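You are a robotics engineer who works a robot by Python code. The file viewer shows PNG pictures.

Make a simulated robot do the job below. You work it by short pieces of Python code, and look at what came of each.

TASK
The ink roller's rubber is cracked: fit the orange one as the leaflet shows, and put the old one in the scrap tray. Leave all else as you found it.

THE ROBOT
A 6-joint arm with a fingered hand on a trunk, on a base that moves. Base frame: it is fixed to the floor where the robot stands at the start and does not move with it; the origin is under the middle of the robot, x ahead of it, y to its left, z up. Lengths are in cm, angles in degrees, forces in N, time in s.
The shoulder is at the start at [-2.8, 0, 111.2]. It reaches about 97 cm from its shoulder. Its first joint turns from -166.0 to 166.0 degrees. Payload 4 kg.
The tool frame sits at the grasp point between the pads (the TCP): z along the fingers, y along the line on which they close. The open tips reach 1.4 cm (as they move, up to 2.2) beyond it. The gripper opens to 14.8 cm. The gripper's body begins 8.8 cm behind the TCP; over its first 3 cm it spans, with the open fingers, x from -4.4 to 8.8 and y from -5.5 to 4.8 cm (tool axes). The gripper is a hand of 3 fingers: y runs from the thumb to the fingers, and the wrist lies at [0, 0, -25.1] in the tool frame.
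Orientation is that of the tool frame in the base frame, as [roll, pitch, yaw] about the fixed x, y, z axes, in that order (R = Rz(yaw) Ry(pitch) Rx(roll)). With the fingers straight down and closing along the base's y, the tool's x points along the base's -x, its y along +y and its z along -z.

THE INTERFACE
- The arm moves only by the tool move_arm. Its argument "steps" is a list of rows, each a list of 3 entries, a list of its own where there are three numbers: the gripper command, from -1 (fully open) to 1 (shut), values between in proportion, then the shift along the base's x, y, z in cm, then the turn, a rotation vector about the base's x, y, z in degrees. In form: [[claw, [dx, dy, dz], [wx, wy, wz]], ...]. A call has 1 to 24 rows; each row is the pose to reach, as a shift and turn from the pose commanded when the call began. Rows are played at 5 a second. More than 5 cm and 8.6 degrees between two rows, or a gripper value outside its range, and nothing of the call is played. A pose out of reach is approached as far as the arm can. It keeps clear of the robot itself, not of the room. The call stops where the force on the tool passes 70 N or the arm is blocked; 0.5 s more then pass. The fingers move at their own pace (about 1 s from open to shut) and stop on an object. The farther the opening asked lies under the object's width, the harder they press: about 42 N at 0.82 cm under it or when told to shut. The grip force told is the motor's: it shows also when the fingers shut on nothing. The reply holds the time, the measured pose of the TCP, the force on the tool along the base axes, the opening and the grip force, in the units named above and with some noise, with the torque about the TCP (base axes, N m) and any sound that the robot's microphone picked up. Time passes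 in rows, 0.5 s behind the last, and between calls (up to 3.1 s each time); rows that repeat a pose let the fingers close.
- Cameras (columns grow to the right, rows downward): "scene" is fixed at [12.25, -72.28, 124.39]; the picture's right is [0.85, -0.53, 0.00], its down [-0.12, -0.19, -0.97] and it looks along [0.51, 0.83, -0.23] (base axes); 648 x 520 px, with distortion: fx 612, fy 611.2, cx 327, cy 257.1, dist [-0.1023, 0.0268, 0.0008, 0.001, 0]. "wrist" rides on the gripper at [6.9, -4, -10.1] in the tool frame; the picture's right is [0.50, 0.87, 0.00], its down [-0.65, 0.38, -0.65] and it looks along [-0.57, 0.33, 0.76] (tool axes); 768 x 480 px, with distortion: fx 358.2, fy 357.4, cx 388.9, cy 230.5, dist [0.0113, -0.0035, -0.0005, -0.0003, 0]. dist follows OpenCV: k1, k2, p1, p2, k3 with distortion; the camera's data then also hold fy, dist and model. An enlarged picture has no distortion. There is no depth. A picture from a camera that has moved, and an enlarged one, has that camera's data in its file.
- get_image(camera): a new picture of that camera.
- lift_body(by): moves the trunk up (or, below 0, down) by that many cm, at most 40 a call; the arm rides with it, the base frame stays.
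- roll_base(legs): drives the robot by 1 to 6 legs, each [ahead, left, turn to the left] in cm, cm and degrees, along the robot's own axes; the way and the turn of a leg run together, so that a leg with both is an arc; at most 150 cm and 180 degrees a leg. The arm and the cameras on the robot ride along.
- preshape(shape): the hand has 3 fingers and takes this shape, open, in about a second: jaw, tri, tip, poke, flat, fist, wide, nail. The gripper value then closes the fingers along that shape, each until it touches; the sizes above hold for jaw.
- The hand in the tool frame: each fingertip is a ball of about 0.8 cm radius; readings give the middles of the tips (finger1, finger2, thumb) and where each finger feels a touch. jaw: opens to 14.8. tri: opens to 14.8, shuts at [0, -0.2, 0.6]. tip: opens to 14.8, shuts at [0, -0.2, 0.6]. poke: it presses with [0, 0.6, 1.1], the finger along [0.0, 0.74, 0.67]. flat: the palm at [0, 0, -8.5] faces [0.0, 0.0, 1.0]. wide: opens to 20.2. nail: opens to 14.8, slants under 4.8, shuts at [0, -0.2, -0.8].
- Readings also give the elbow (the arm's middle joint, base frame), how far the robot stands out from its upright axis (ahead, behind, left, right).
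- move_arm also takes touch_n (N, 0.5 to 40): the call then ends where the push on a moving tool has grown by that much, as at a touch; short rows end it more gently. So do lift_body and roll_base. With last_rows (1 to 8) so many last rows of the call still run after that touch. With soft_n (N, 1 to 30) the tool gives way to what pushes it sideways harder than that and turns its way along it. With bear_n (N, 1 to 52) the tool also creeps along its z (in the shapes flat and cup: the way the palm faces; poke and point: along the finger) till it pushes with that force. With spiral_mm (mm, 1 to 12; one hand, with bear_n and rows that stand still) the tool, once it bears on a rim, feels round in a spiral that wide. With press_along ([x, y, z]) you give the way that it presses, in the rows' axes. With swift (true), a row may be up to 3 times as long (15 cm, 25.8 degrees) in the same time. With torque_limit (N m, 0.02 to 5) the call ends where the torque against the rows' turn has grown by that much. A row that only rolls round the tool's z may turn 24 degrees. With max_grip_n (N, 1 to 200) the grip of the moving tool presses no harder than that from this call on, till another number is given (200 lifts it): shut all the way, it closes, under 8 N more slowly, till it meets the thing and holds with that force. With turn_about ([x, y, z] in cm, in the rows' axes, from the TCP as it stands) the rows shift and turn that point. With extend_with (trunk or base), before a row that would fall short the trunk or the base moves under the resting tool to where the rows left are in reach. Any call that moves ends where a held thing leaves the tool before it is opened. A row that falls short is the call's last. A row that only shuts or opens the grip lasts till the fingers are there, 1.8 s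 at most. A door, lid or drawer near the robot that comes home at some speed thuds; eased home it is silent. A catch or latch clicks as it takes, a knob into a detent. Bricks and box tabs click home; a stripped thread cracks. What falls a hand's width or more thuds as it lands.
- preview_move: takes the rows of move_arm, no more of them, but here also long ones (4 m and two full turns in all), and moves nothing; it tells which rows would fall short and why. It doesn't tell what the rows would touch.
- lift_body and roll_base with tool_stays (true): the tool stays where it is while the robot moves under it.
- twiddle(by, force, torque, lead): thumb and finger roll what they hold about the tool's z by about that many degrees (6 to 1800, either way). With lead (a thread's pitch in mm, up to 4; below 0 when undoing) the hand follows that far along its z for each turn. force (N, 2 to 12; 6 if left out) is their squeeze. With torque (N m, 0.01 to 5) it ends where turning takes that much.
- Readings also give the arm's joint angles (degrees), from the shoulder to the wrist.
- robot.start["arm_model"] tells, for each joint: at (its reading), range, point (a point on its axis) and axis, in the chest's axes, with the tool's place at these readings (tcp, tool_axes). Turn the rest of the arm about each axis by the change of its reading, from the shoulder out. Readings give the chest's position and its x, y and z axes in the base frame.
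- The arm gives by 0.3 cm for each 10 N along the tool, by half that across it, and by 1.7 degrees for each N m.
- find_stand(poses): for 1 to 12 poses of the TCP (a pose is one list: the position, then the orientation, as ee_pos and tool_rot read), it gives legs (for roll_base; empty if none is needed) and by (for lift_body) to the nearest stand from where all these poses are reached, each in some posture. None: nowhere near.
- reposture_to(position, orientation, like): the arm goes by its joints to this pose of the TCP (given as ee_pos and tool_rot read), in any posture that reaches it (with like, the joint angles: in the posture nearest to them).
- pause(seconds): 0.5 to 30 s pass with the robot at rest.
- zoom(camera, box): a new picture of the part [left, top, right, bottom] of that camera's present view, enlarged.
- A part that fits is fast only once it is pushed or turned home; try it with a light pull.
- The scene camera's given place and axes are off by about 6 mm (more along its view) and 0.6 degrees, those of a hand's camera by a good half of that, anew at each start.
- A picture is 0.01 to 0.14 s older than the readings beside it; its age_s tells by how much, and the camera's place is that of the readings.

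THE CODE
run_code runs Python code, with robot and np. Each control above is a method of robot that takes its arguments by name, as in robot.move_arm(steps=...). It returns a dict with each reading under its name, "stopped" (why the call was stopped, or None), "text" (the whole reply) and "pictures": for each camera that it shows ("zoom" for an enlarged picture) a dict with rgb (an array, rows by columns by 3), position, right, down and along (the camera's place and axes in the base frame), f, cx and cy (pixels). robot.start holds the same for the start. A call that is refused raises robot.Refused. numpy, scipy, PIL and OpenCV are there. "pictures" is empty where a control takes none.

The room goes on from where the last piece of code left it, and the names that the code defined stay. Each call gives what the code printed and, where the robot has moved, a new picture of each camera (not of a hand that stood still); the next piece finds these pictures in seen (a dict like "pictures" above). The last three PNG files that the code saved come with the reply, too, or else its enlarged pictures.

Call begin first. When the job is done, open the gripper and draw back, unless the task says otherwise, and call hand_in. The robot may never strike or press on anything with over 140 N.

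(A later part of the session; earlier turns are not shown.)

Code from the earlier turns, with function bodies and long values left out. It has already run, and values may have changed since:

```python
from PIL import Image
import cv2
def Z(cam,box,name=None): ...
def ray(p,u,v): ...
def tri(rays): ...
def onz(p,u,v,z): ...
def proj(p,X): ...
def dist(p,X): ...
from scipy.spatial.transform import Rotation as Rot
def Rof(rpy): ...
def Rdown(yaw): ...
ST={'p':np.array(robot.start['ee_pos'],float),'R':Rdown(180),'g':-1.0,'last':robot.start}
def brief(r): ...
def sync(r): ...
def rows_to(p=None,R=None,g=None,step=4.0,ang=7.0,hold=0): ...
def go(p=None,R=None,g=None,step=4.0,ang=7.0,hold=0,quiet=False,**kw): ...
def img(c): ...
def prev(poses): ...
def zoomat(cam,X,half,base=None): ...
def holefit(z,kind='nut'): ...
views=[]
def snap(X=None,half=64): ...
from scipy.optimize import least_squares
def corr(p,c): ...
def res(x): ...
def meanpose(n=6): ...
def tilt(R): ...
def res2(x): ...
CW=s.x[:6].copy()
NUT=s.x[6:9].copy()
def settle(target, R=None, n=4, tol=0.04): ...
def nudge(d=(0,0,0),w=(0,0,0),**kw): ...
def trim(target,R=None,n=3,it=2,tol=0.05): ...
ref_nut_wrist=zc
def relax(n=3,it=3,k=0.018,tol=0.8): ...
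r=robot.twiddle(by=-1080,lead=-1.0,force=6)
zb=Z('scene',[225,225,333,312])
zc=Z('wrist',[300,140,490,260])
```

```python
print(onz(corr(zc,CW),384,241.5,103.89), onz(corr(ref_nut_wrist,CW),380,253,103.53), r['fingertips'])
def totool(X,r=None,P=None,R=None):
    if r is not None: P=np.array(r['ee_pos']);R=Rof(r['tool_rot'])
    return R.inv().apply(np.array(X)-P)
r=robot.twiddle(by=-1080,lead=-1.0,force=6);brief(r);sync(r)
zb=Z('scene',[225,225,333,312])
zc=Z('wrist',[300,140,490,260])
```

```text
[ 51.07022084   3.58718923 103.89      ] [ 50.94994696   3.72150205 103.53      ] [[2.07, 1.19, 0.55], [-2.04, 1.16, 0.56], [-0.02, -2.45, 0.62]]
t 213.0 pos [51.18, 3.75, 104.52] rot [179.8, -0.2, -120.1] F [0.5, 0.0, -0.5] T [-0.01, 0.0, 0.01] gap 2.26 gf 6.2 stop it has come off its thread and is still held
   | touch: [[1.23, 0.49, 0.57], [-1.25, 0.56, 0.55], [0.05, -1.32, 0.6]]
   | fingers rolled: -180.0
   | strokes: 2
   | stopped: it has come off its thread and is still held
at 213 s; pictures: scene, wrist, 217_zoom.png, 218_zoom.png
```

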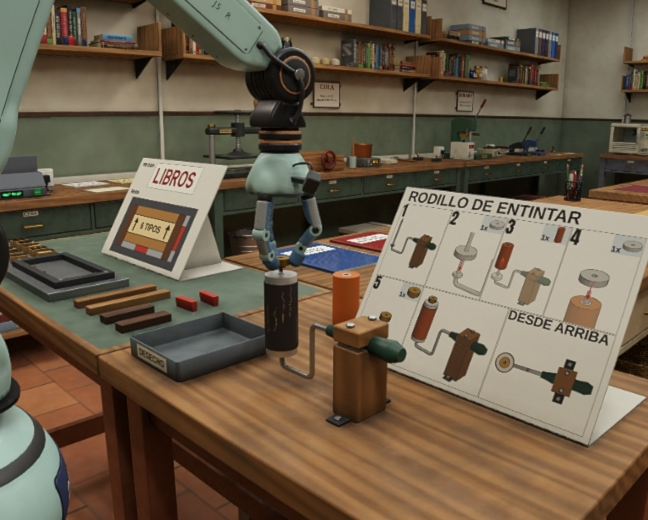

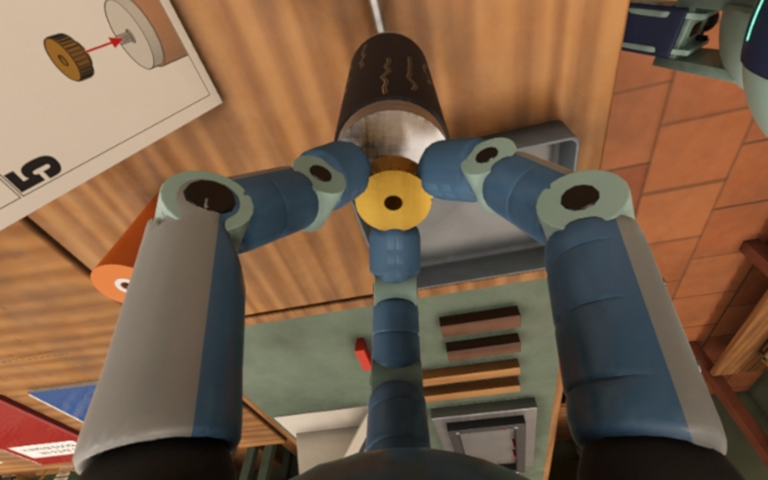

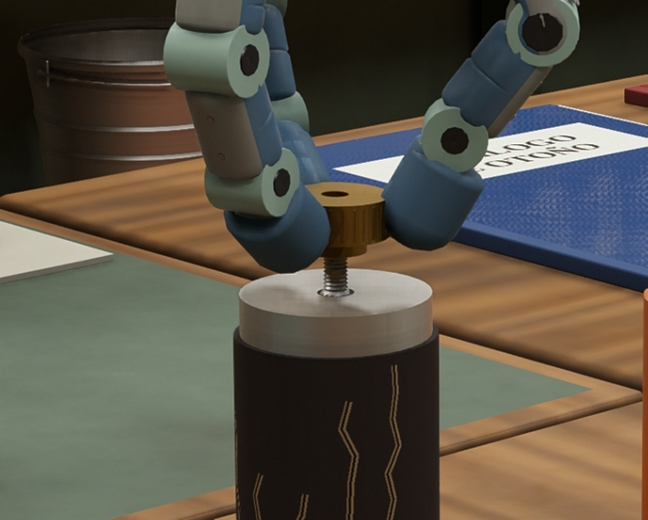

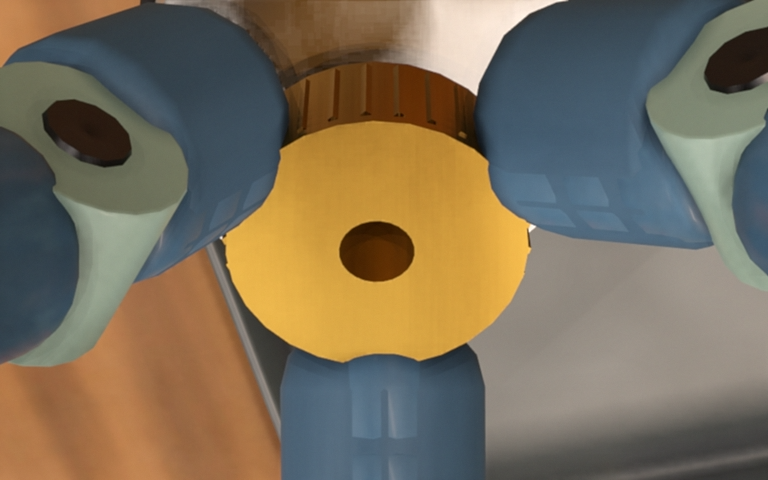

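```python
nut_off_wrist=zc; nut_off_scene=zb
ST['g']=1.0
r=nudge((0,0,1.5),step=0.5,max_grip_n=8)
r=nudge((0,0,5),step=2)
pin_s=Z('scene',[225,225,333,312])
r=go([50,-12,111],Rdown(-160),step=3,quiet=True)
r=go([48,-29,111],Rdown(170),step=3)
r=go([48,-29,92],Rdown(170),step=3)
zc=Z('wrist',[300,140,490,260])
```

```text
t 214.1 pos [51.06, 3.7, 106.1] rot [179.8, -0.1, -120.1] F [-0.8, -0.2, -0.2] T [0.02, -0.01, 0.0] gap 1.95 gf 7.9 stop None
   | joints allow a turn about the tool's z of: [310.0, -20.0]
t 214.9 pos [51.08, 3.7, 106.1] rot [179.8, -0.2, -120.1] F [-0.2, 0.0, 1.2] T [0.02, -0.02, 0.04] gap 0.0 gf 2.8 stop stopped in row 1: the held thing left the tool; the commanded pose is now the measured one
   | joints allow a turn about the tool's z of: [310.0, -20.0]
   | stopped in row 1: the held thing left the tool; the commanded pose is now the measured one
t 218.2 pos [48.06, -28.99, 111.12] rot [179.6, -0.1, 169.9] F [-0.3, -0.4, 0.1] T [0.01, 0.0, 0.0] gap 0.0 gf 7.9 stop None
   | joints allow a turn about the tool's z of: [290.0, -50.0]
t 220.0 pos [48.02, -28.88, 92.03] rot [179.8, -0.1, 170.0] F [1.0, 0.8, 0.4] T [0.0, -0.02, 0.02] gap 0.0 gf 7.9 stop None
   | joints allow a turn about the tool's z of: [290.0, -50.0]
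at 220 s; pictures: scene, wrist, 222_zoom.png, 226_zoom.png
```

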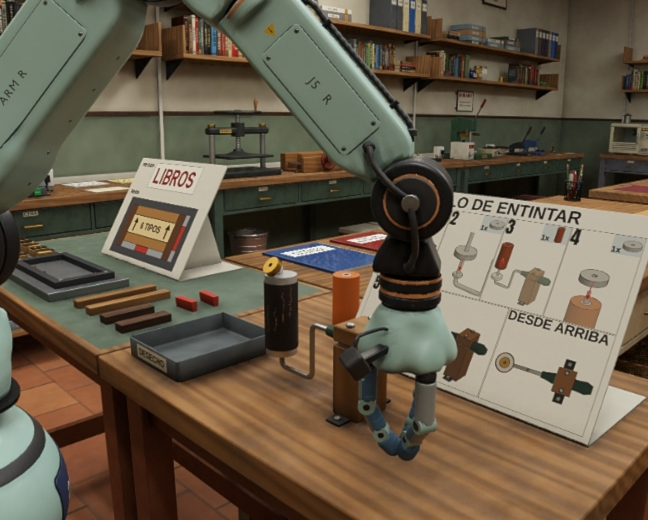

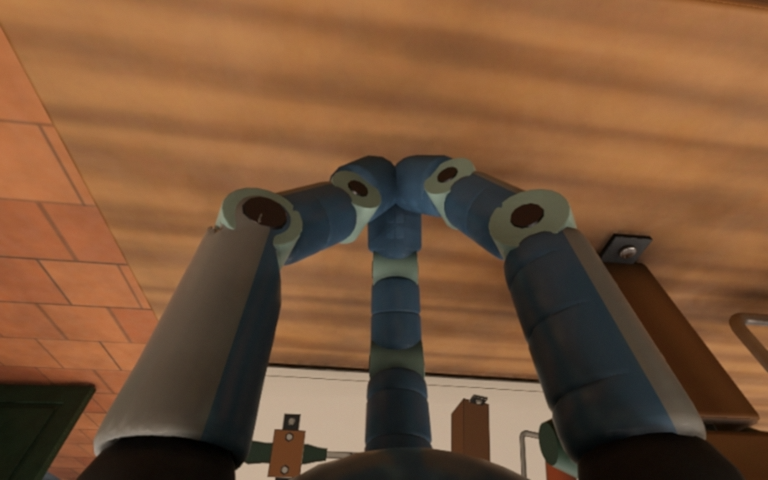

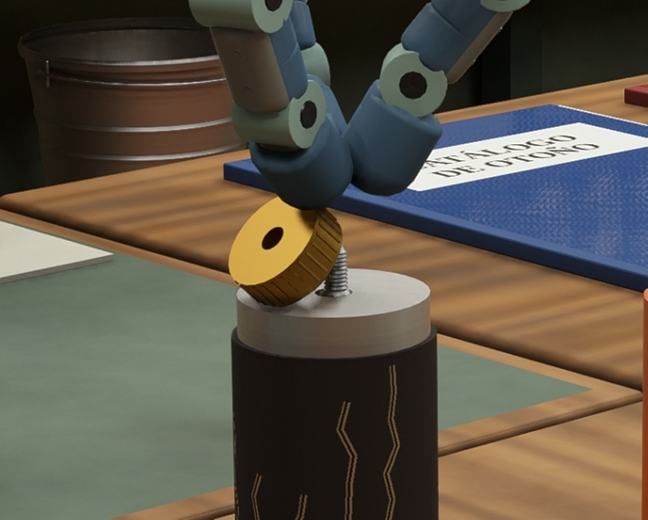

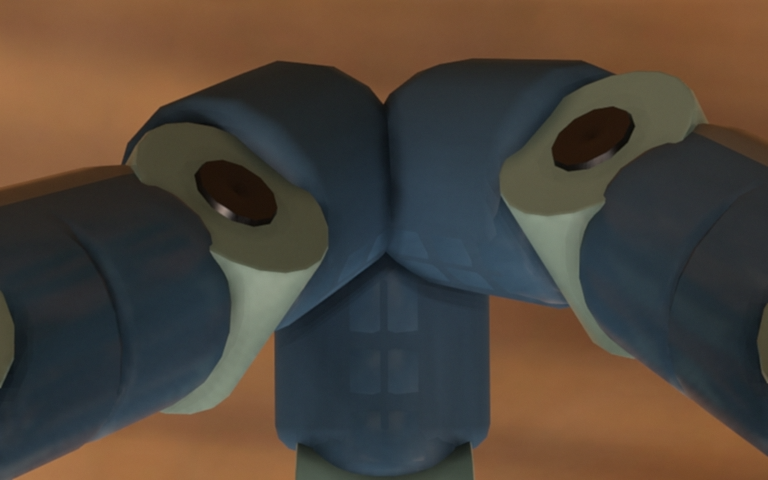

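```python
class Stop(Exception): pass
def gos(*a,**k):
    r=go(*a,**k)
    if r['stopped']: raise Stop(r['stopped'])
    return r
def nudges(*a,**k):
    r=nudge(*a,**k)
    if r['stopped']: raise Stop(r['stopped'])
    return r
r=gos([48,-29,112],g=0.0,quiet=True)
r=gos([50,2,112],Rdown(180),g=-0.3,hold=2)
nA=zoomat('wrist',[50,4.5,103.3],64)
r=gos([50,4,112],Rdown(240),hold=2)
nB=zoomat('wrist',[50,4.5,103.3],64)
nS=Z('scene',[245,240,317,298])
```

```text
t 223.9 pos [49.89, 2.12, 112.05] rot [180.0, -0.1, 179.9] F [-0.3, -0.1, 0.0] T [0.01, 0.0, 0.03] gap 9.54 gf 0.0 stop None
   | mean force: [0.46, 0.85, 0.38]
   | joints allow a turn about the tool's z of: [260.0, -80.0]
t 226.1 pos [50.05, 4.06, 112.04] rot [180.0, -0.1, -119.8] F [0.2, -0.2, 0.5] T [0.02, 0.0, -0.01] gap 9.54 gf 0.0 stop None
   | mean force: [-0.11, 0.02, -0.26]
   | joints allow a turn about the tool's z of: [310.0, -20.0]
at 226 s; pictures: scene, wrist, 231_zoom.png, 234_zoom.png, 235_zoom.png
```

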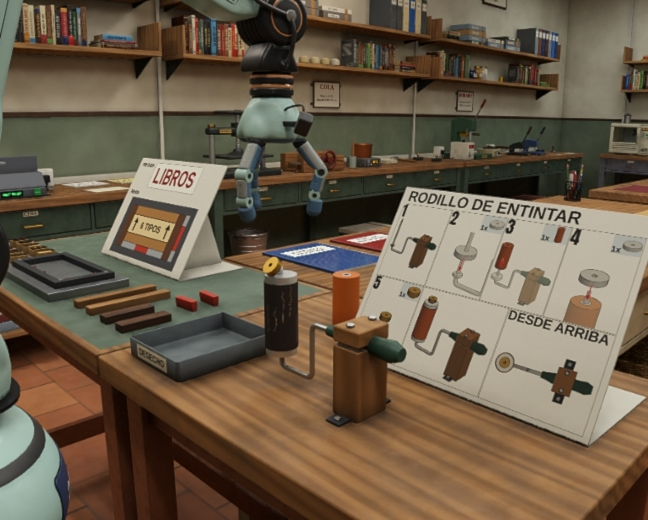

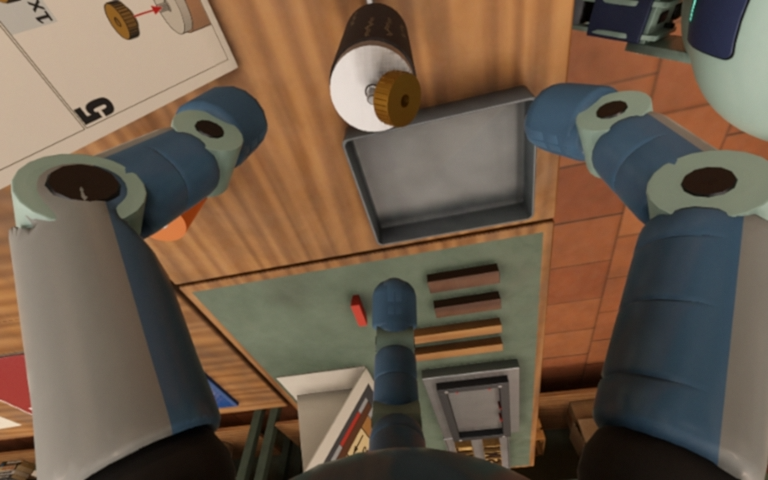

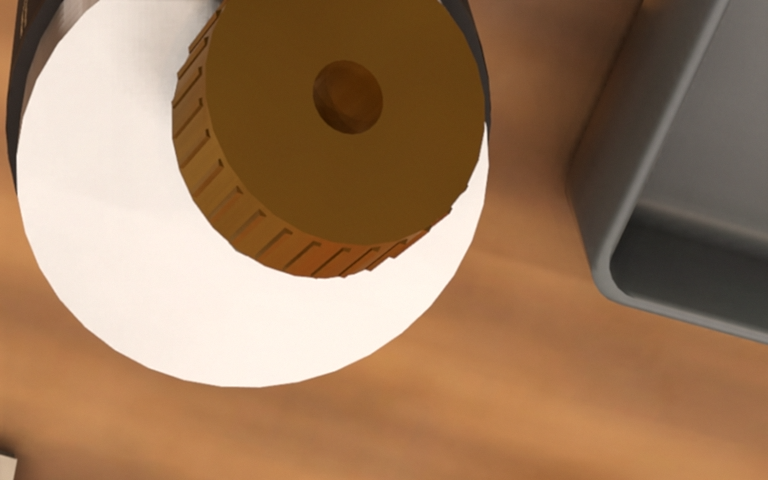

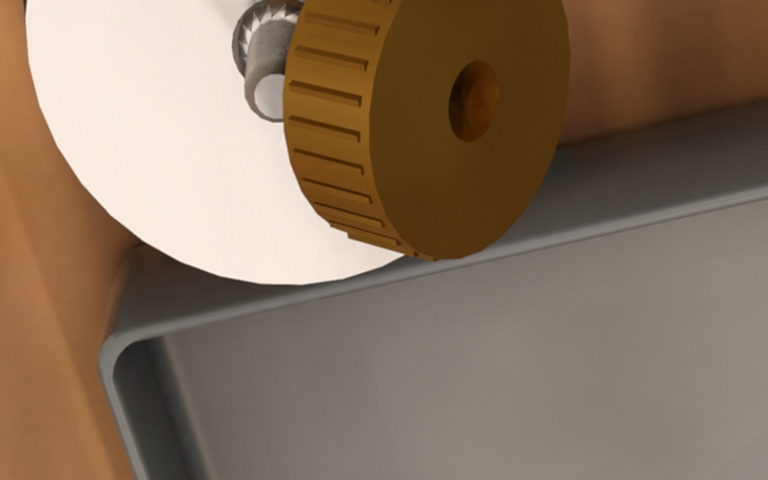

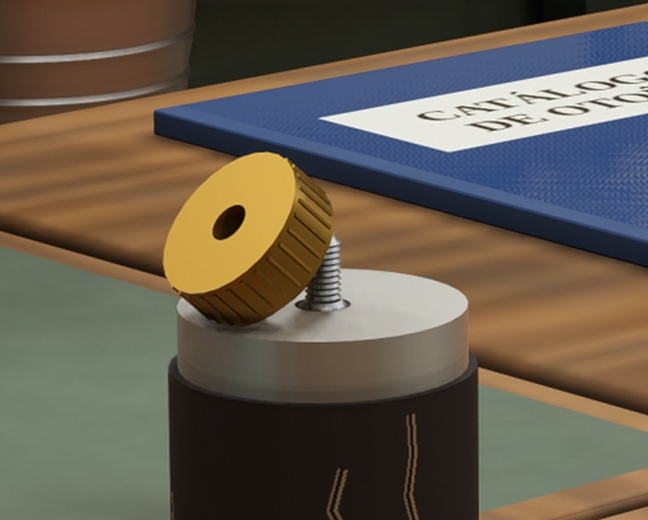

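```python
nB=zoomat('wrist',[49.6,3.7,103.3],64)
r=gos([50,4,110],Rdown(180),hold=2,quiet=True); nA=zoomat('wrist',[49.6,3.7,103.3],64)
r=gos([50,4,110],Rdown(120),hold=2,quiet=True); nC=zoomat('wrist',[49.6,3.7,103.3],64)
r=gos([50,4,110],Rdown(60),hold=2,quiet=True); nD=zoomat('wrist',[49.6,3.7,103.3],64)
Image.fromarray(np.vstack([np.hstack([nA['rgb'],nB['rgb']]),np.hstack([nC['rgb'],nD['rgb']])])).save('m.png')
```

```text
at 233 s; pictures: scene, wrist, m.png
```

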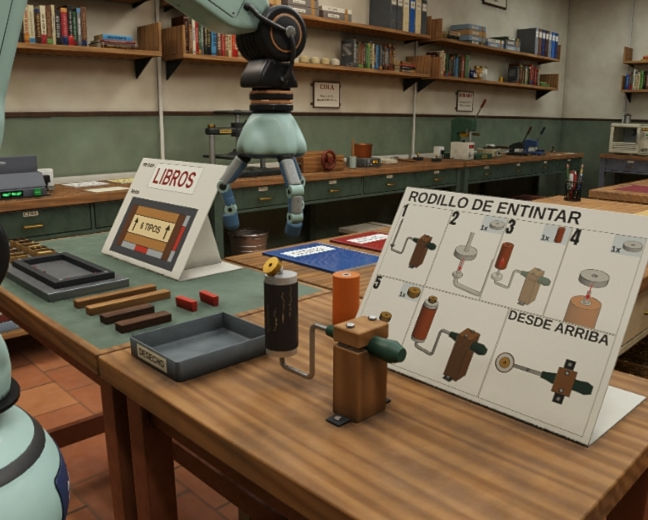

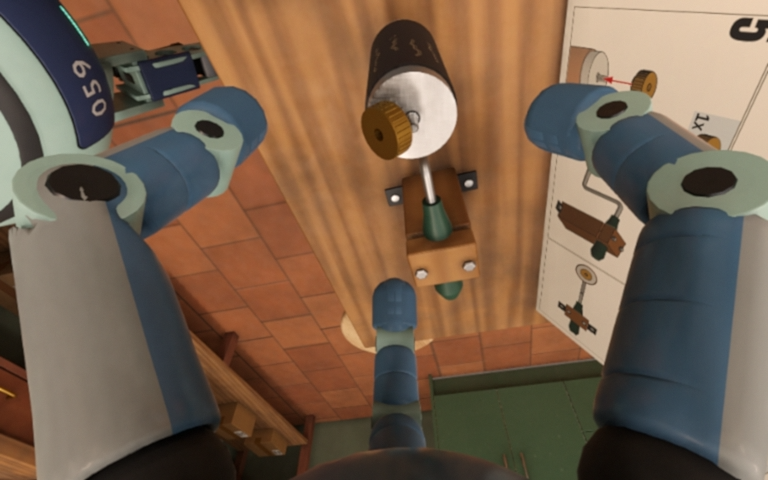

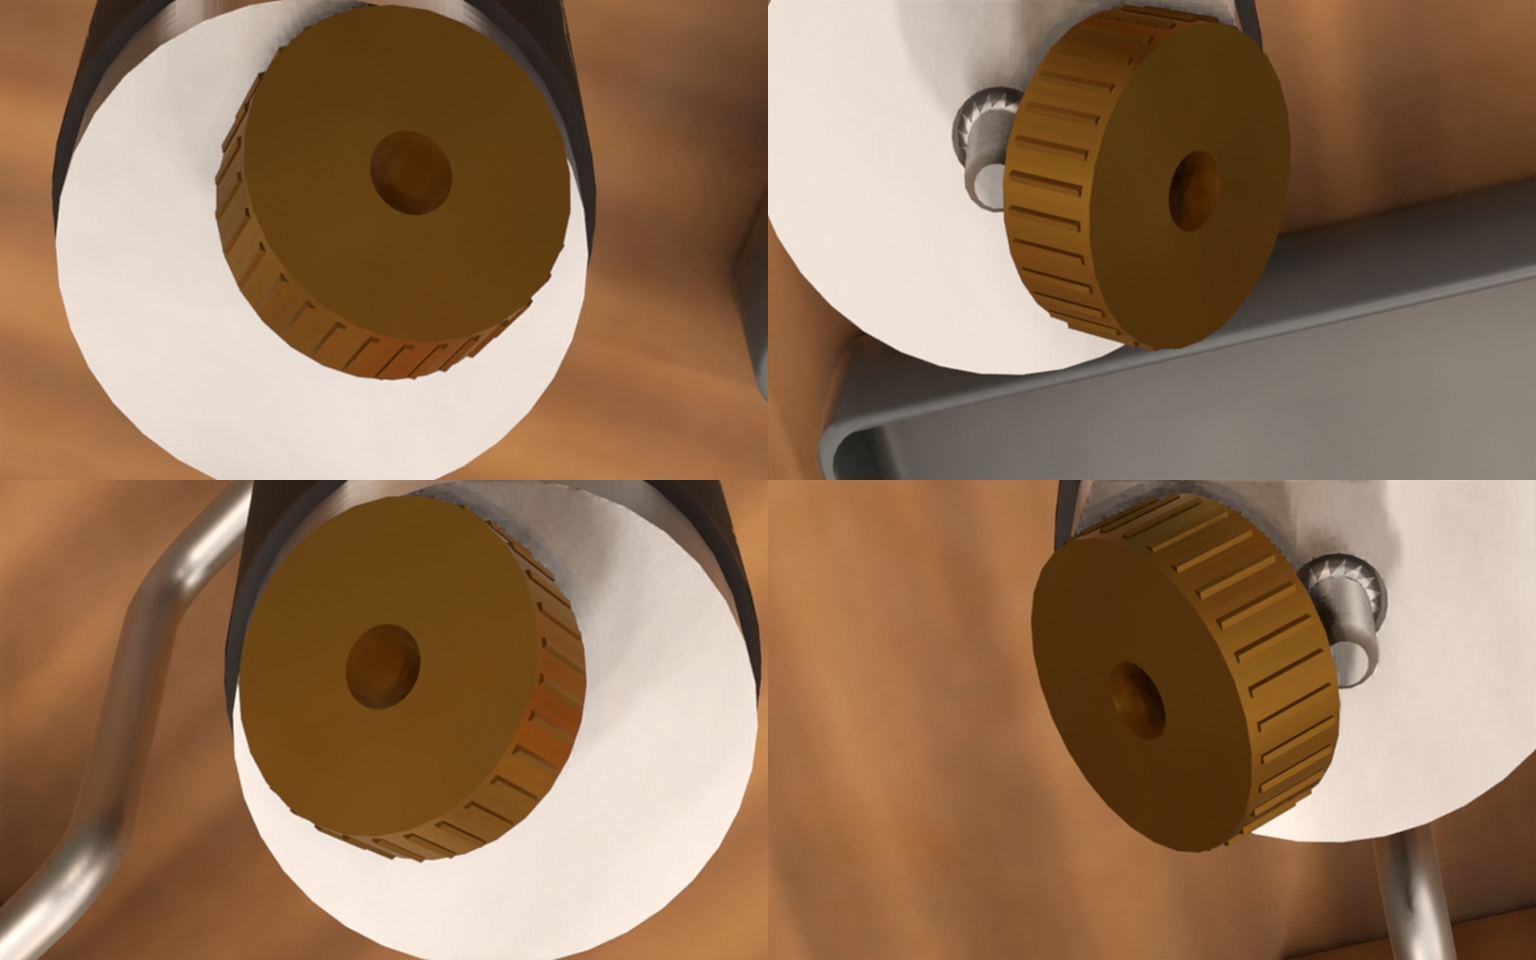

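```python
cams=[corr(x,CW) for x in (nA,nB,nC,nD)]
hc=[(411,172.5),(1194.5-768,190.5),(383,666.5-480),(1138.5-768,700-480)]
C,e=tri([ray(c,*h) for c,h in zip(cams,hc)]);print(C,e)
edges={1:[(1090,210),(1100,140),(1140,60),(1215,22),(1291,150),(1270,260),(1170,349),(1105,300)],
       3:[(1032,620),(1090,536),(1180,578),(1230,655),(1255,760),(1200,852),(1100,775),(1055,700)]}
pts={1:[(u-768,v) for u,v in edges[1]],3:[(u-768,v-480) for u,v in edges[3]]}
def f(x):
    n=np.array([x[0],x[1],1]);n/=np.linalg.norm(n);out=[]
    for k,L in pts.items():
        o,d=ray(cams[k],*hc[k]);c=o+d*((C-o)@n)/(d@n)
        for u,v in L:
            o,d=ray(cams[k],u,v);X=o+d*((C-o)@n)/(d@n);out.append(np.linalg.norm(X-c)-x[2])
    return out
s3=least_squares(f,[-1,0,1.35]);n=np.array([*s3.x[:2],1]);n/=np.linalg.norm(n)
print(n,np.degrees(np.arccos(n[2])),np.degrees(np.arctan2(n[1],n[0])),s3.x[2],np.round(s3.fun,2))
# sizes from upright views
v=views[3];q=corr(v['z'],CW)
print('hole dia',[round(v['e'][1][1]/v['z']['f']*dist(corr(v['z'],CW),NUT),3) for v in views[:4]])
print('pin top',tri([ray(cams[1],997-768,187),ray(cams[3],1352-768,665-480)]))
```

```text
[ 49.36953874   3.62982996 103.76876183] [0.036, 0.045, 0.053, 0.036]
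[-0.74102953 -0.10835439  0.66267229] 48.496003553364474 -171.68108388167082 1.3346254300926375 [-0.01  0.   -0.   -0.01  0.01  0.01 -0.01  0.01  0.    0.01  0.12  0.11
  0.04  0.   -0.16 -0.1 ]
hole dia [np.float64(0.67), np.float64(0.67), np.float64(0.669), np.float64(0.662)]
pin top (array([ 51.07925064,   3.69675949, 103.37466261]), [0.0, 0.0])
at 233 s; pictures: none, as the robot has not moved
```

```python
nn=n.copy(); az=np.degrees(np.arctan2(nn[1],nn[0]))
axis=np.cross([0,0,1],nn);axis/=np.linalg.norm(axis)
def Rn(t,roll=0): return Rot.from_rotvec(axis*t,degrees=True)*Rdown(az+180-30+180+roll)
Rg=Rn(45,2)
print(Rg.as_euler('xyz',degrees=True),Rg.as_matrix().round(3))
zt=Rg.as_matrix()[:,2]
Pg=C-nn*0.43-zt*0.58
for rho in (2.5,2.2,1.87):
    for a in (30,150,270):
        X=Pg+Rg.apply([rho*np.cos(np.radians(a)),rho*np.sin(np.radians(a)),0.58])
        rr=np.hypot(X[0]-51.05,X[1]-3.69)
        print(rho,a,X.round(2),'depth',round((C-X)@nn,2),'clear',round(np.hypot(max(rr-2.33,0),X[2]-102.05),2))
r=gos([50,4,111],Rdown(160),g=0.4,quiet=True)
print(prev([(Pg-zt*5+[0,0,3],Rn(20,2)),(Pg-zt*4,Rg),(Pg,Rg),(Pg+[0,0,4],Rg)]))
```

```text
[154.85127962  38.63363179 151.37755501] [[-0.686  0.201  0.7  ]
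 [ 0.374  0.922  0.102]
 [-0.624  0.332 -0.707]]
2.5 30 [ 48.45   5.64 102.55] depth 0.35 clear 1.04
2.5 150 [ 51.42   4.02 105.25] depth 0.58 clear 3.2
2.5 270 [ 49.19   1.37 102.65] depth 0.36 clear 0.88
2.2 30 [ 48.6    5.4  102.66] depth 0.36 clear 0.9
2.2 150 [ 51.22   3.98 105.04] depth 0.56 clear 2.99
2.2 270 [ 49.25   1.65 102.75] depth 0.37 clear 0.81
1.87 30 [ 48.77   5.14 102.78] depth 0.37 clear 0.82
1.87 150 [ 50.99   3.93 104.81] depth 0.54 clear 2.76
1.87 270 [ 49.31   1.95 102.86] depth 0.38 clear 0.82
would fall short: row 2, 3, 4 (row 2: joint 3 at its end (1 is at the shoulder); short by 1.3 cm and 8.0 degrees; the last pose is in reach with the trunk moved by -5.0 cm; with extend_with the robot looks for a place from which the rows are in reach)
at 237 s; pictures: scene, wrist
```

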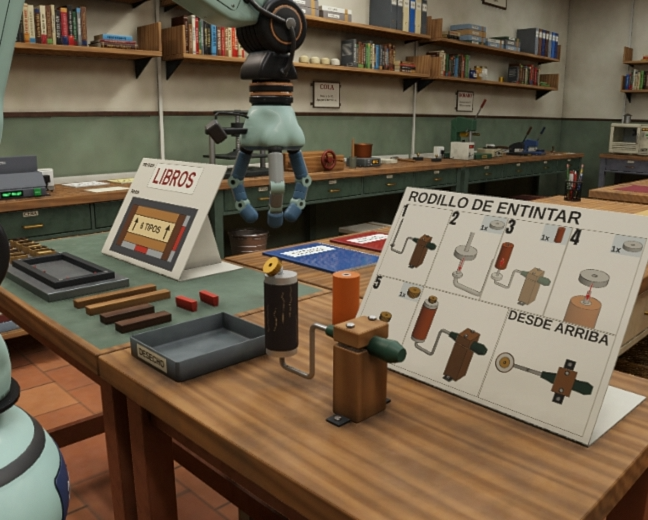

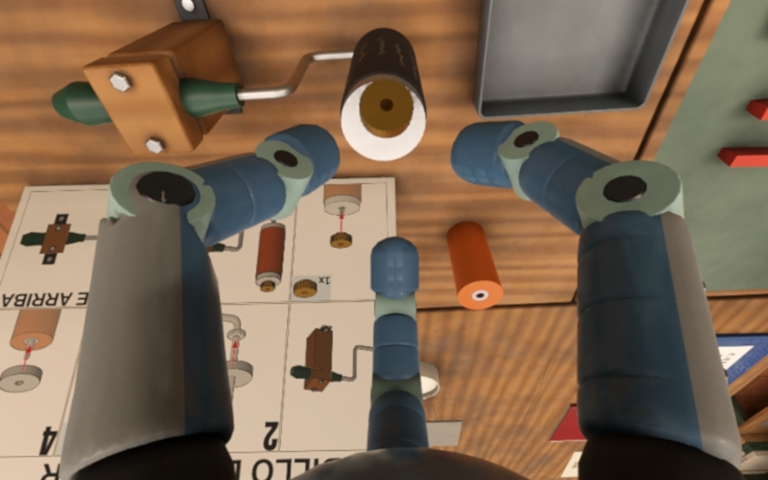

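```python
r=gos([52,8,113],Rdown(160),g=0.0,quiet=True)
oz=[]
for P,y in [([66,17,108],160),([71.5,18.3,104],150),([71.5,18.3,104],100),([71.5,18.3,104],50)]:
    r=gos(P,Rdown(y),hold=2,quiet=True); oz.append(zoomat('wrist',[72,18.2,96],80))
    print(r['ee_pos'],r['joint angles'])
Image.fromarray(np.vstack([np.hstack([oz[0]['rgb'],oz[1]['rgb']]),np.hstack([oz[2]['rgb'],oz[3]['rgb']])])).save('m.png')
```

```text
[66.3, 16.95, 107.92] [-17.5, 28.8, 0.0, 69.4, -2.5, 74.0, -51.8]
[71.58, 18.41, 104.13] [-17.0, 40.7, 0.0, 54.2, -2.4, 77.1, -42.6]
[71.54, 18.29, 104.01] [-17.1, 40.6, 0.0, 54.7, -2.7, 76.8, 7.5]
[71.49, 18.36, 104.1] [-17.0, 40.3, 0.0, 55.2, -2.5, 76.5, 57.6]
at 244 s; pictures: scene, wrist, m.png
```

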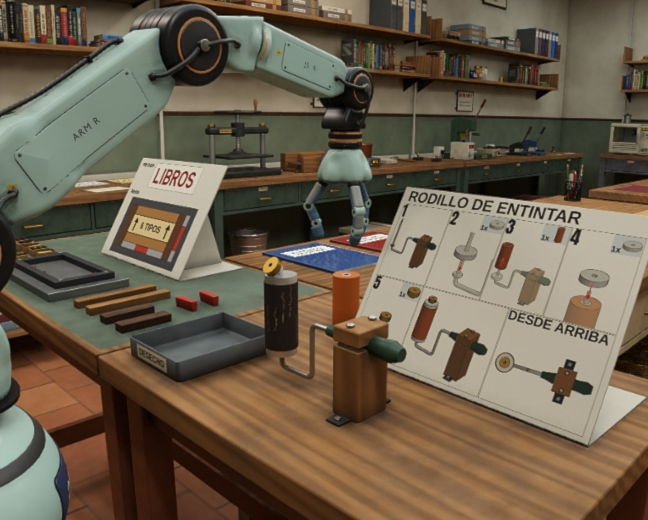

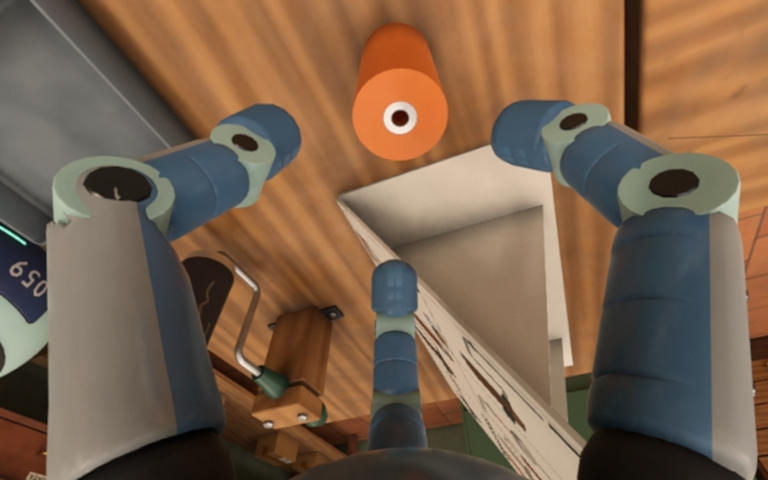

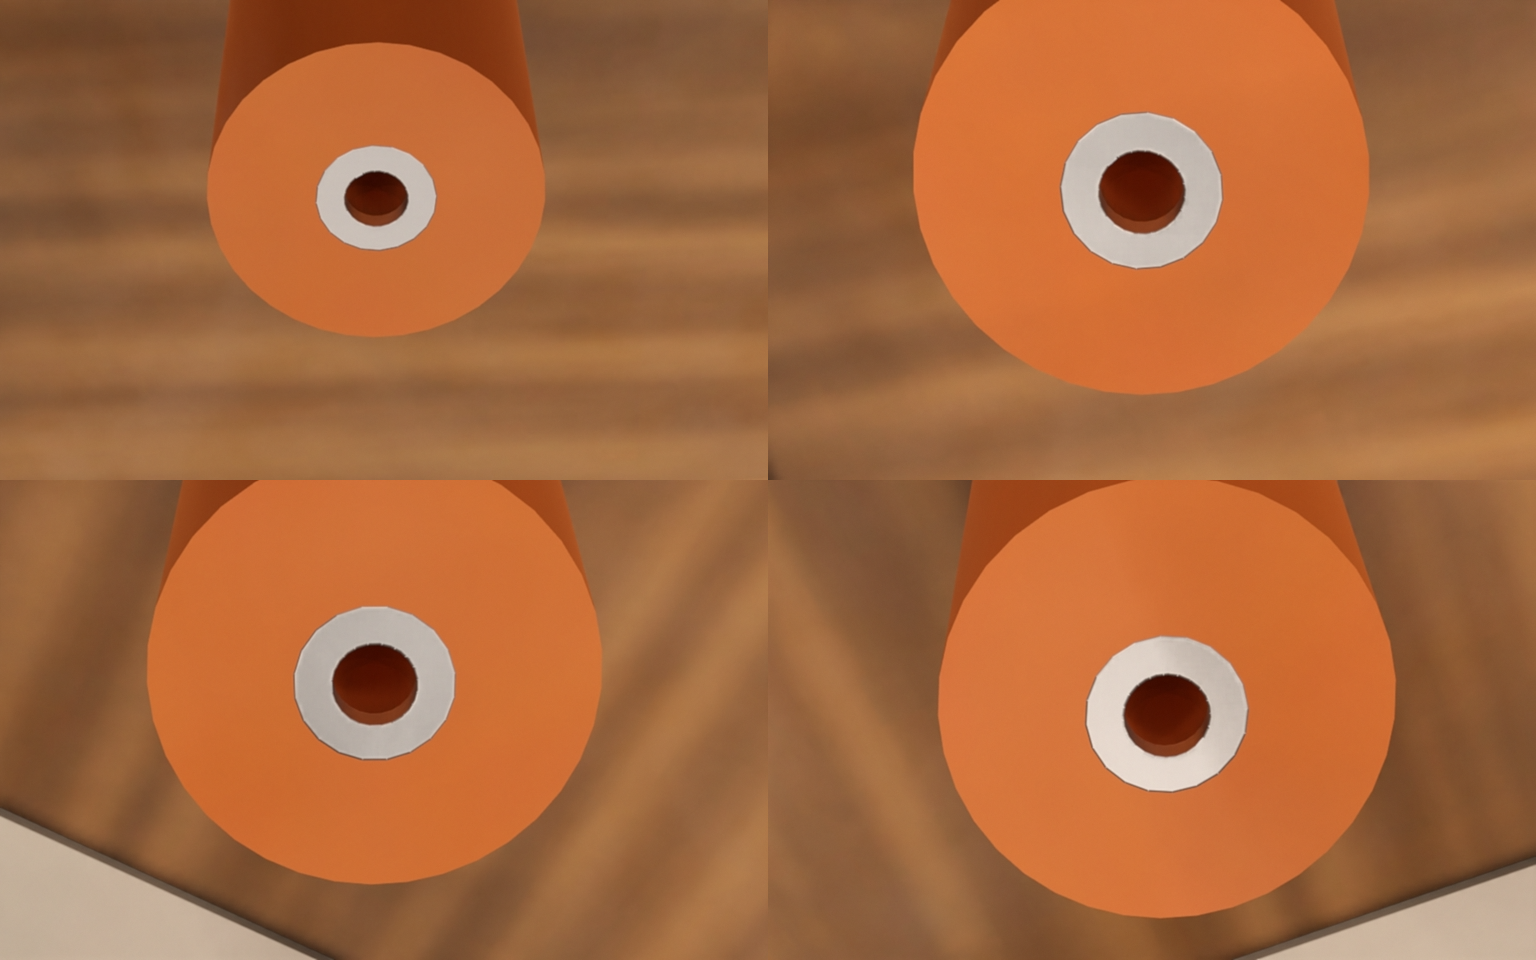

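```python
oc=[corr(x,CW) for x in oz]
ORG,e=tri([ray(c,*h) for c,h in zip(oc,[(376.5,198.5),(1142-768,192),(375,684-480),(1167-768,715-480)])]);print(ORG,e)
print('dia',np.linalg.norm(onz(oc[2],147,672-480,ORG[2])-onz(oc[2],602,672-480,ORG[2])),'bore',np.linalg.norm(onz(oc[2],332,684-480,ORG[2])-onz(oc[2],417,684-480,ORG[2])))
print('bottom', [ (z,proj(corr(seen['wrist'],CW),[ORG[0],ORG[1]+2.45,z])[0].round(0)) for z in (85,85.5,86,86.5,87)])
r=gos([ORG[0],ORG[1],100],Rdown(120),quiet=True)
trim([ORG[0],ORG[1],100],Rdown(120),it=1)
r=nudges((0,0,ORG[2]-1.5-100),step=1.0,touch_n=4,quiet=True)
trim([ORG[0],ORG[1],ORG[2]-1.5],Rdown(120),it=2)
r=gos(g=1.0,hold=5,max_grip_n=6);print(r['fingertips'])
zc=Z('wrist',[270,130,520,330])
```

```text
[71.88839806 17.91344784 96.08237059] [0.054, 0.068, 0.102, 0.131]
dia 4.935301115773909 bore 0.926441145428726
bottom [(85, array([389.,  17.])), (85.5, array([389.,  18.])), (86, array([389.,  20.])), (86.5, array([389.,  22.])), (87, array([389.,  23.]))]
at [71.99 17.89 99.9 ] tilt [-0.1   0.17] yaw 120.0 F [ 0.23  0.17 -0.13]
at [71.74 17.87 94.65] tilt [-0.3  -0.29] yaw 120.0 F [ 0.07 -0.03 -0.27]
t 260.4 pos [71.74, 17.86, 94.61] rot [-179.6, 0.1, 120.0] F [-1.1, -0.5, 0.2] T [-0.01, -0.01, 0.01] gap 4.18 gf 6.1 stop None
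   | mean force: [-0.14, -0.28, 0.0]
   | touch: [[2.18, 1.2, 0.61], [-2.19, 1.08, 0.63], [0.02, -2.16, 0.62]]
   | joints allow a turn about the tool's z of: [180.0, -160.0]
[[2.61, 1.6, 0.61], [-2.65, 1.46, 0.61], [0.0, -2.82, 0.55]]
at 260 s; pictures: scene, wrist, 287_zoom.png
```

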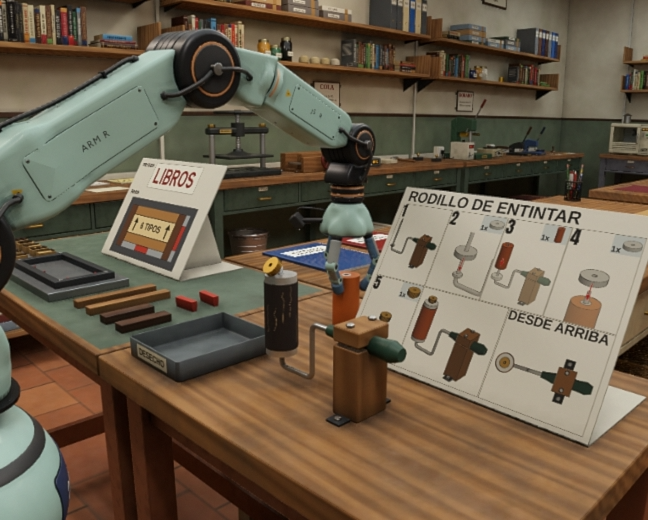

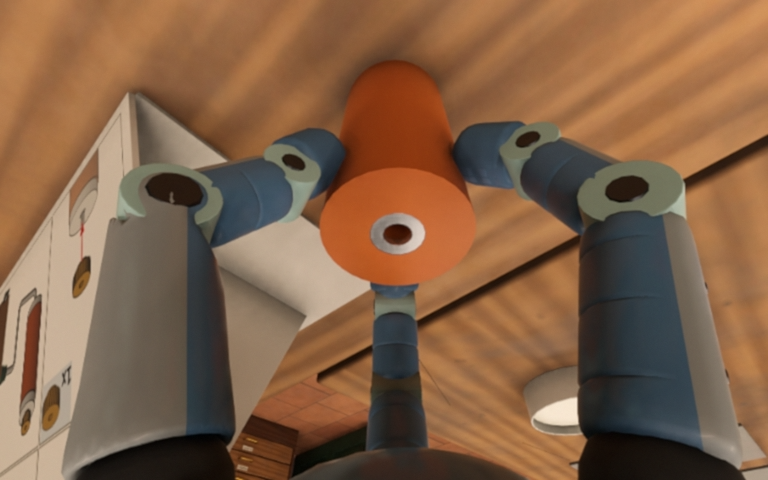

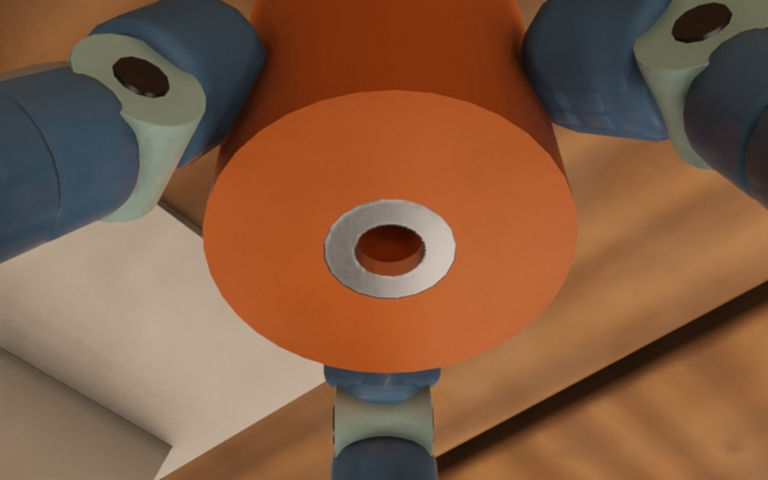

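```python
def st(r): print(r['time'],r['ee_pos'],'gap',r['finger_gap'],r['finger_force'],'tips',r['fingertips'],'touch',r.get('touch'),'F',r.get('mean force',r['force']),r['stopped'])
def bore(z):
    im=z['rgb'];hsv=cv2.cvtColor(cv2.GaussianBlur(im,(3,3),0),cv2.COLOR_RGB2HSV).astype(int)
    m=((hsv[...,1]<70)&(hsv[...,2]>110)).astype(np.uint8)
    cs,hi=cv2.findContours(m,cv2.RETR_CCOMP,cv2.CHAIN_APPROX_NONE);best=None
    for i,c in enumerate(cs):
        if hi[0][i][3]>=0 and len(c)>60:
            c2=cs[hi[0][i][3]];e=cv2.fitEllipse(c2);a=cv2.contourArea(c2);fill=a/(np.pi*e[1][0]*e[1][1]/4)
            if 0.95<fill<1.05 and (best is None or a>best[0]): best=(a,e)
    return None if best is None else (np.round(best[1][0],1),np.round(best[1][1],1))
print(bore(zc))
r=nudges((0,0,1.0),step=0.5,quiet=True);st(r)
for i in range(3):
    r=robot.pause(seconds=1);st(r);print(bore(Z('wrist',[270,130,520,330])))
r=nudges((0,0,0),quiet=True,max_grip_n=8);st(r)
for i in range(3):
    r=robot.pause(seconds=1);st(r);print(bore(Z('wrist',[270,130,520,330])))
```

```text
(array([389.7, 248.4]), array([ 95.9, 129.3]))
261.2 [71.87, 17.82, 95.52] gap 4.18 5.9 tips [[2.61, 1.6, 0.61], [-2.65, 1.46, 0.61], [0.0, -2.82, 0.55]] touch [[2.23, 1.2, 0.64], [-2.23, 1.07, 0.57], [-0.01, -2.16, 0.67]] F [-0.1, 0.2, -1.9] None
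262.2 [71.87, 17.81, 95.53] gap 4.18 5.9 tips [[2.61, 1.6, 0.61], [-2.65, 1.46, 0.61], [0.0, -2.82, 0.55]] touch [[2.28, 1.21, 0.59], [-2.21, 1.17, 0.6], [0.0, -2.22, 0.68]] F [0.02, -0.02, -2.21] None
(array([389.9, 248.3]), array([ 95.4, 129.1]))
263.2 [71.87, 17.81, 95.53] gap 4.22 6.1 tips [[2.64, 1.49, 0.61], [-2.65, 1.46, 0.61], [0.0, -2.82, 0.55]] touch [[2.27, 1.12, 0.61], [-2.2, 1.07, 0.6], [0.01, -2.28, 0.64]] F [-0.32, -0.01, -2.22] None
(array([387.8, 245.2]), array([ 96.9, 129.9]))
264.2 [71.87, 17.81, 95.53] gap 4.22 5.8 tips [[2.64, 1.49, 0.61], [-2.65, 1.46, 0.61], [0.0, -2.82, 0.55]] touch [[2.32, 1.14, 0.59], [-2.13, 1.03, 0.63], [-0.08, -2.28, 0.63]] F [-0.07, 0.28, -2.53] None
(array([387.3, 245.2]), array([ 96.9, 129.8]))
264.7 [71.87, 17.81, 95.53] gap 4.21 8.5 tips [[2.59, 1.5, 0.62], [-2.6, 1.36, 0.6], [0.0, -2.82, 0.55]] touch [[2.21, 1.14, 0.62], [-2.2, 0.96, 0.64], [-0.01, -2.33, 0.63]] F [0.02, -0.16, -2.16] None
265.7 [71.87, 17.81, 95.53] gap 4.15 7.6 tips [[2.59, 1.5, 0.62], [-2.6, 1.36, 0.6], [0.0, -2.82, 0.55]] touch [[2.17, 1.08, 0.63], [-2.16, 1.03, 0.54], [0.01, -2.33, 0.58]] F [-0.07, -0.22, -2.08] None
(array([384.9, 244.6]), array([ 97.7, 130.1]))
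266.7 [71.87, 17.81, 95.53] gap 4.14 7.9 tips [[2.59, 1.5, 0.62], [-2.6, 1.36, 0.6], [0.0, -2.82, 0.55]] touch [[2.19, 1.14, 0.55], [-2.2, 0.99, 0.56], [0.0, -2.26, 0.56]] F [0.02, -0.08, -2.57] None
(array([385.2, 243.6]), array([ 98.1, 129.9]))
267.7 [71.87, 17.81, 95.53] gap 4.15 7.6 tips [[2.73, 1.55, 0.58], [-2.6, 1.36, 0.6], [-0.01, -2.92, 0.54]] touch [[2.14, 1.08, 0.57], [-2.18, 1.0, 0.57], [-0.02, -2.26, 0.59]] F [-0.2, 0.18, -2.49] None
(array([383.9, 242.9]), array([ 98.3, 130. ]))
at 268 s; pictures: scene, wrist, 298_zoom.png, 300_zoom.png, 302_zoom.png
```

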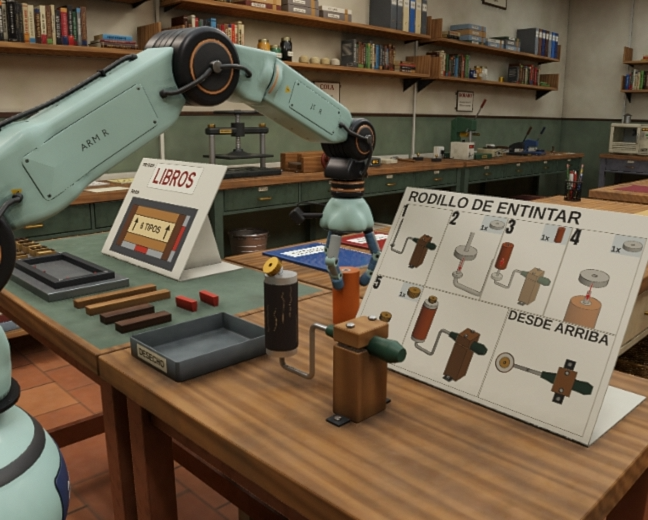

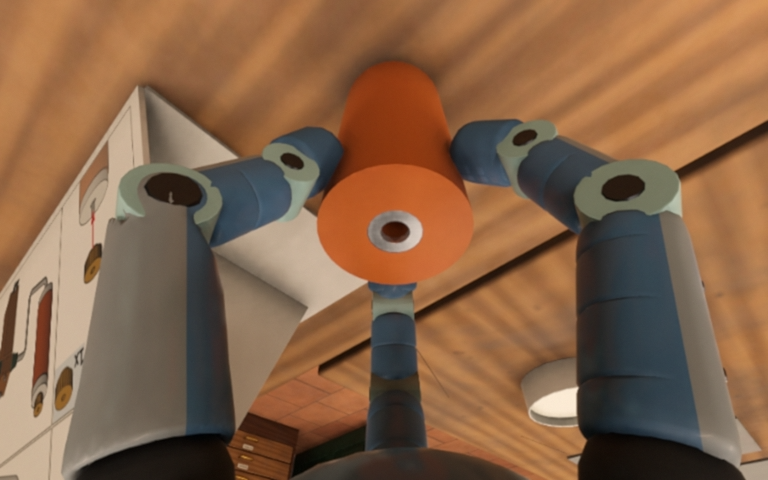

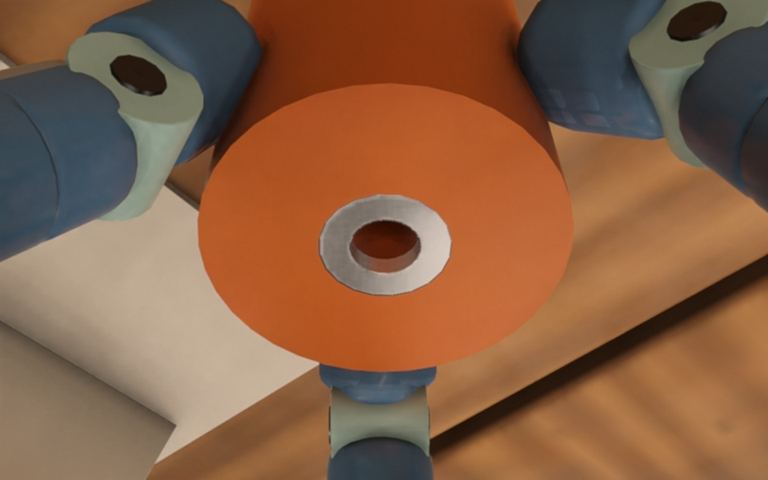

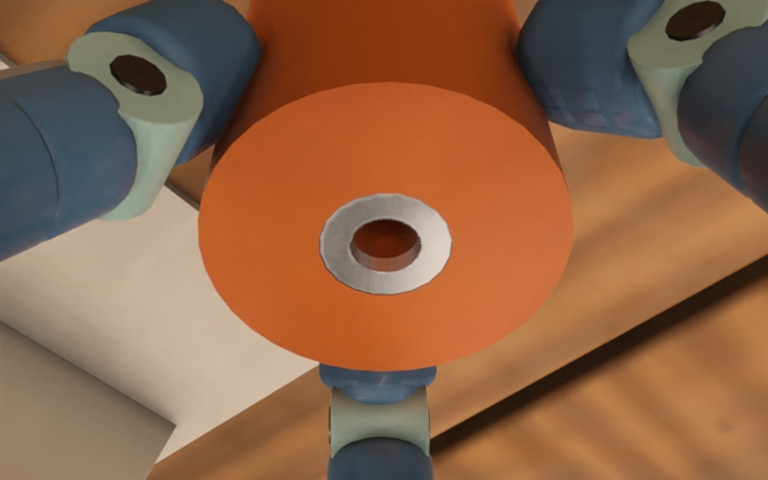

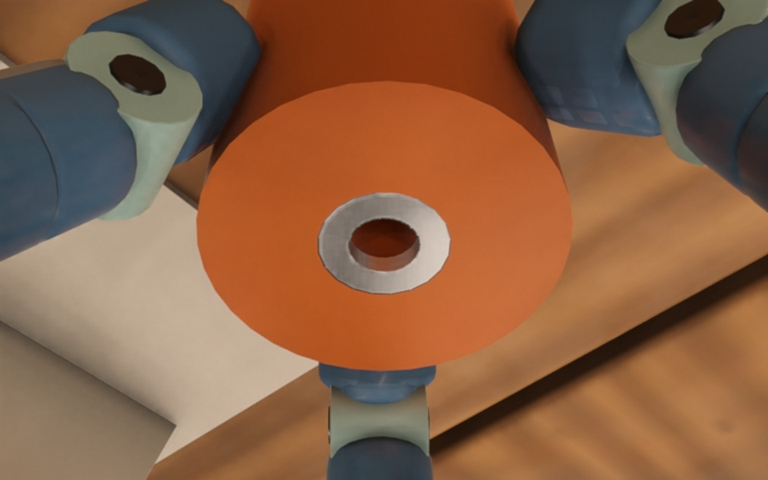

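```python
r=nudge((0,0,-1.3),step=0.1,touch_n=2.0);st(r)
r=gos(g=0.0,hold=2,quiet=True);st(r)
r=gos([ORG[0],ORG[1],103],Rdown(120),step=2,quiet=True)
zc=zoomat('wrist',ORG,80)
r=gos([58,10,114],Rdown(150),quiet=True)
r=gos([50,4,114],Rdown(160),g=0.4,quiet=True)
r=robot.roll_base(legs=[[-11,0,0]],tool_stays=True);brief(r);sync(r);print(r['robot x, y, heading'])
print(prev([(Pg-zt*5+[0,0,3],Rn(20,2)),(Pg-zt*4,Rg),(Pg,Rg),(Pg+[0,0,4],Rg),(Pg+[0,0,6],Rn(0,2))]))
```

```text
t 270.8 pos [71.9, 17.98, 94.59] rot [-179.6, 0.1, 120.0] F [-0.1, 0.1, -2.1] T [0.05, 0.01, 0.0] gap 4.12 gf 7.7 stop stopped in row 13: the force on the tool changed by as much as was asked; the commanded pose now lies on the row's line, as far along as the tool got
   | touch: [[2.17, 1.15, 0.62], [-2.17, 1.06, 0.62], [0.0, -2.24, 0.62]]
   | joints allow a turn about the tool's z of: [180.0, -160.0]
   | stopped in row 13: the force on the tool changed by as much as was asked; the commanded pose now lies on the row's line, as far along as the tool got
270.8 [71.9, 17.98, 94.59] gap 4.12 7.7 tips [[2.56, 1.49, 0.65], [-2.6, 1.36, 0.6], [-0.01, -2.92, 0.54]] touch [[2.17, 1.15, 0.62], [-2.17, 1.06, 0.62], [0.0, -2.24, 0.62]] F [-0.1, 0.1, -2.1] stopped in row 13: the force on the tool changed by as much as was asked; the commanded pose now lies on the row's line, as far along as the tool got
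272.3 [71.95, 17.77, 94.62] gap 7.31 0.0 tips [[3.94, 2.21, 0.58], [-3.89, 2.29, 0.6], [0.01, -4.51, 0.66]] touch None F [-0.04, 0.07, -0.23] None
t 279.2 pos [49.92, 3.92, 114.21] rot [179.8, 0.0, 160.4] F [0.8, -0.8, 0.1] T [-0.01, 0.0, 0.0] gap 4.43 gf 0.2 stop None
[0.8, -0.22, 0.1]
would fall short: row 2, 3, 5 (row 2: the arm can't take that pose from this posture; short by 0.7 cm and 5.0 degrees; another posture of the arm reaches the last pose; with extend_with the robot looks for a place from which the rows are in reach)
at 279 s; pictures: scene, wrist, 308_zoom.png
```

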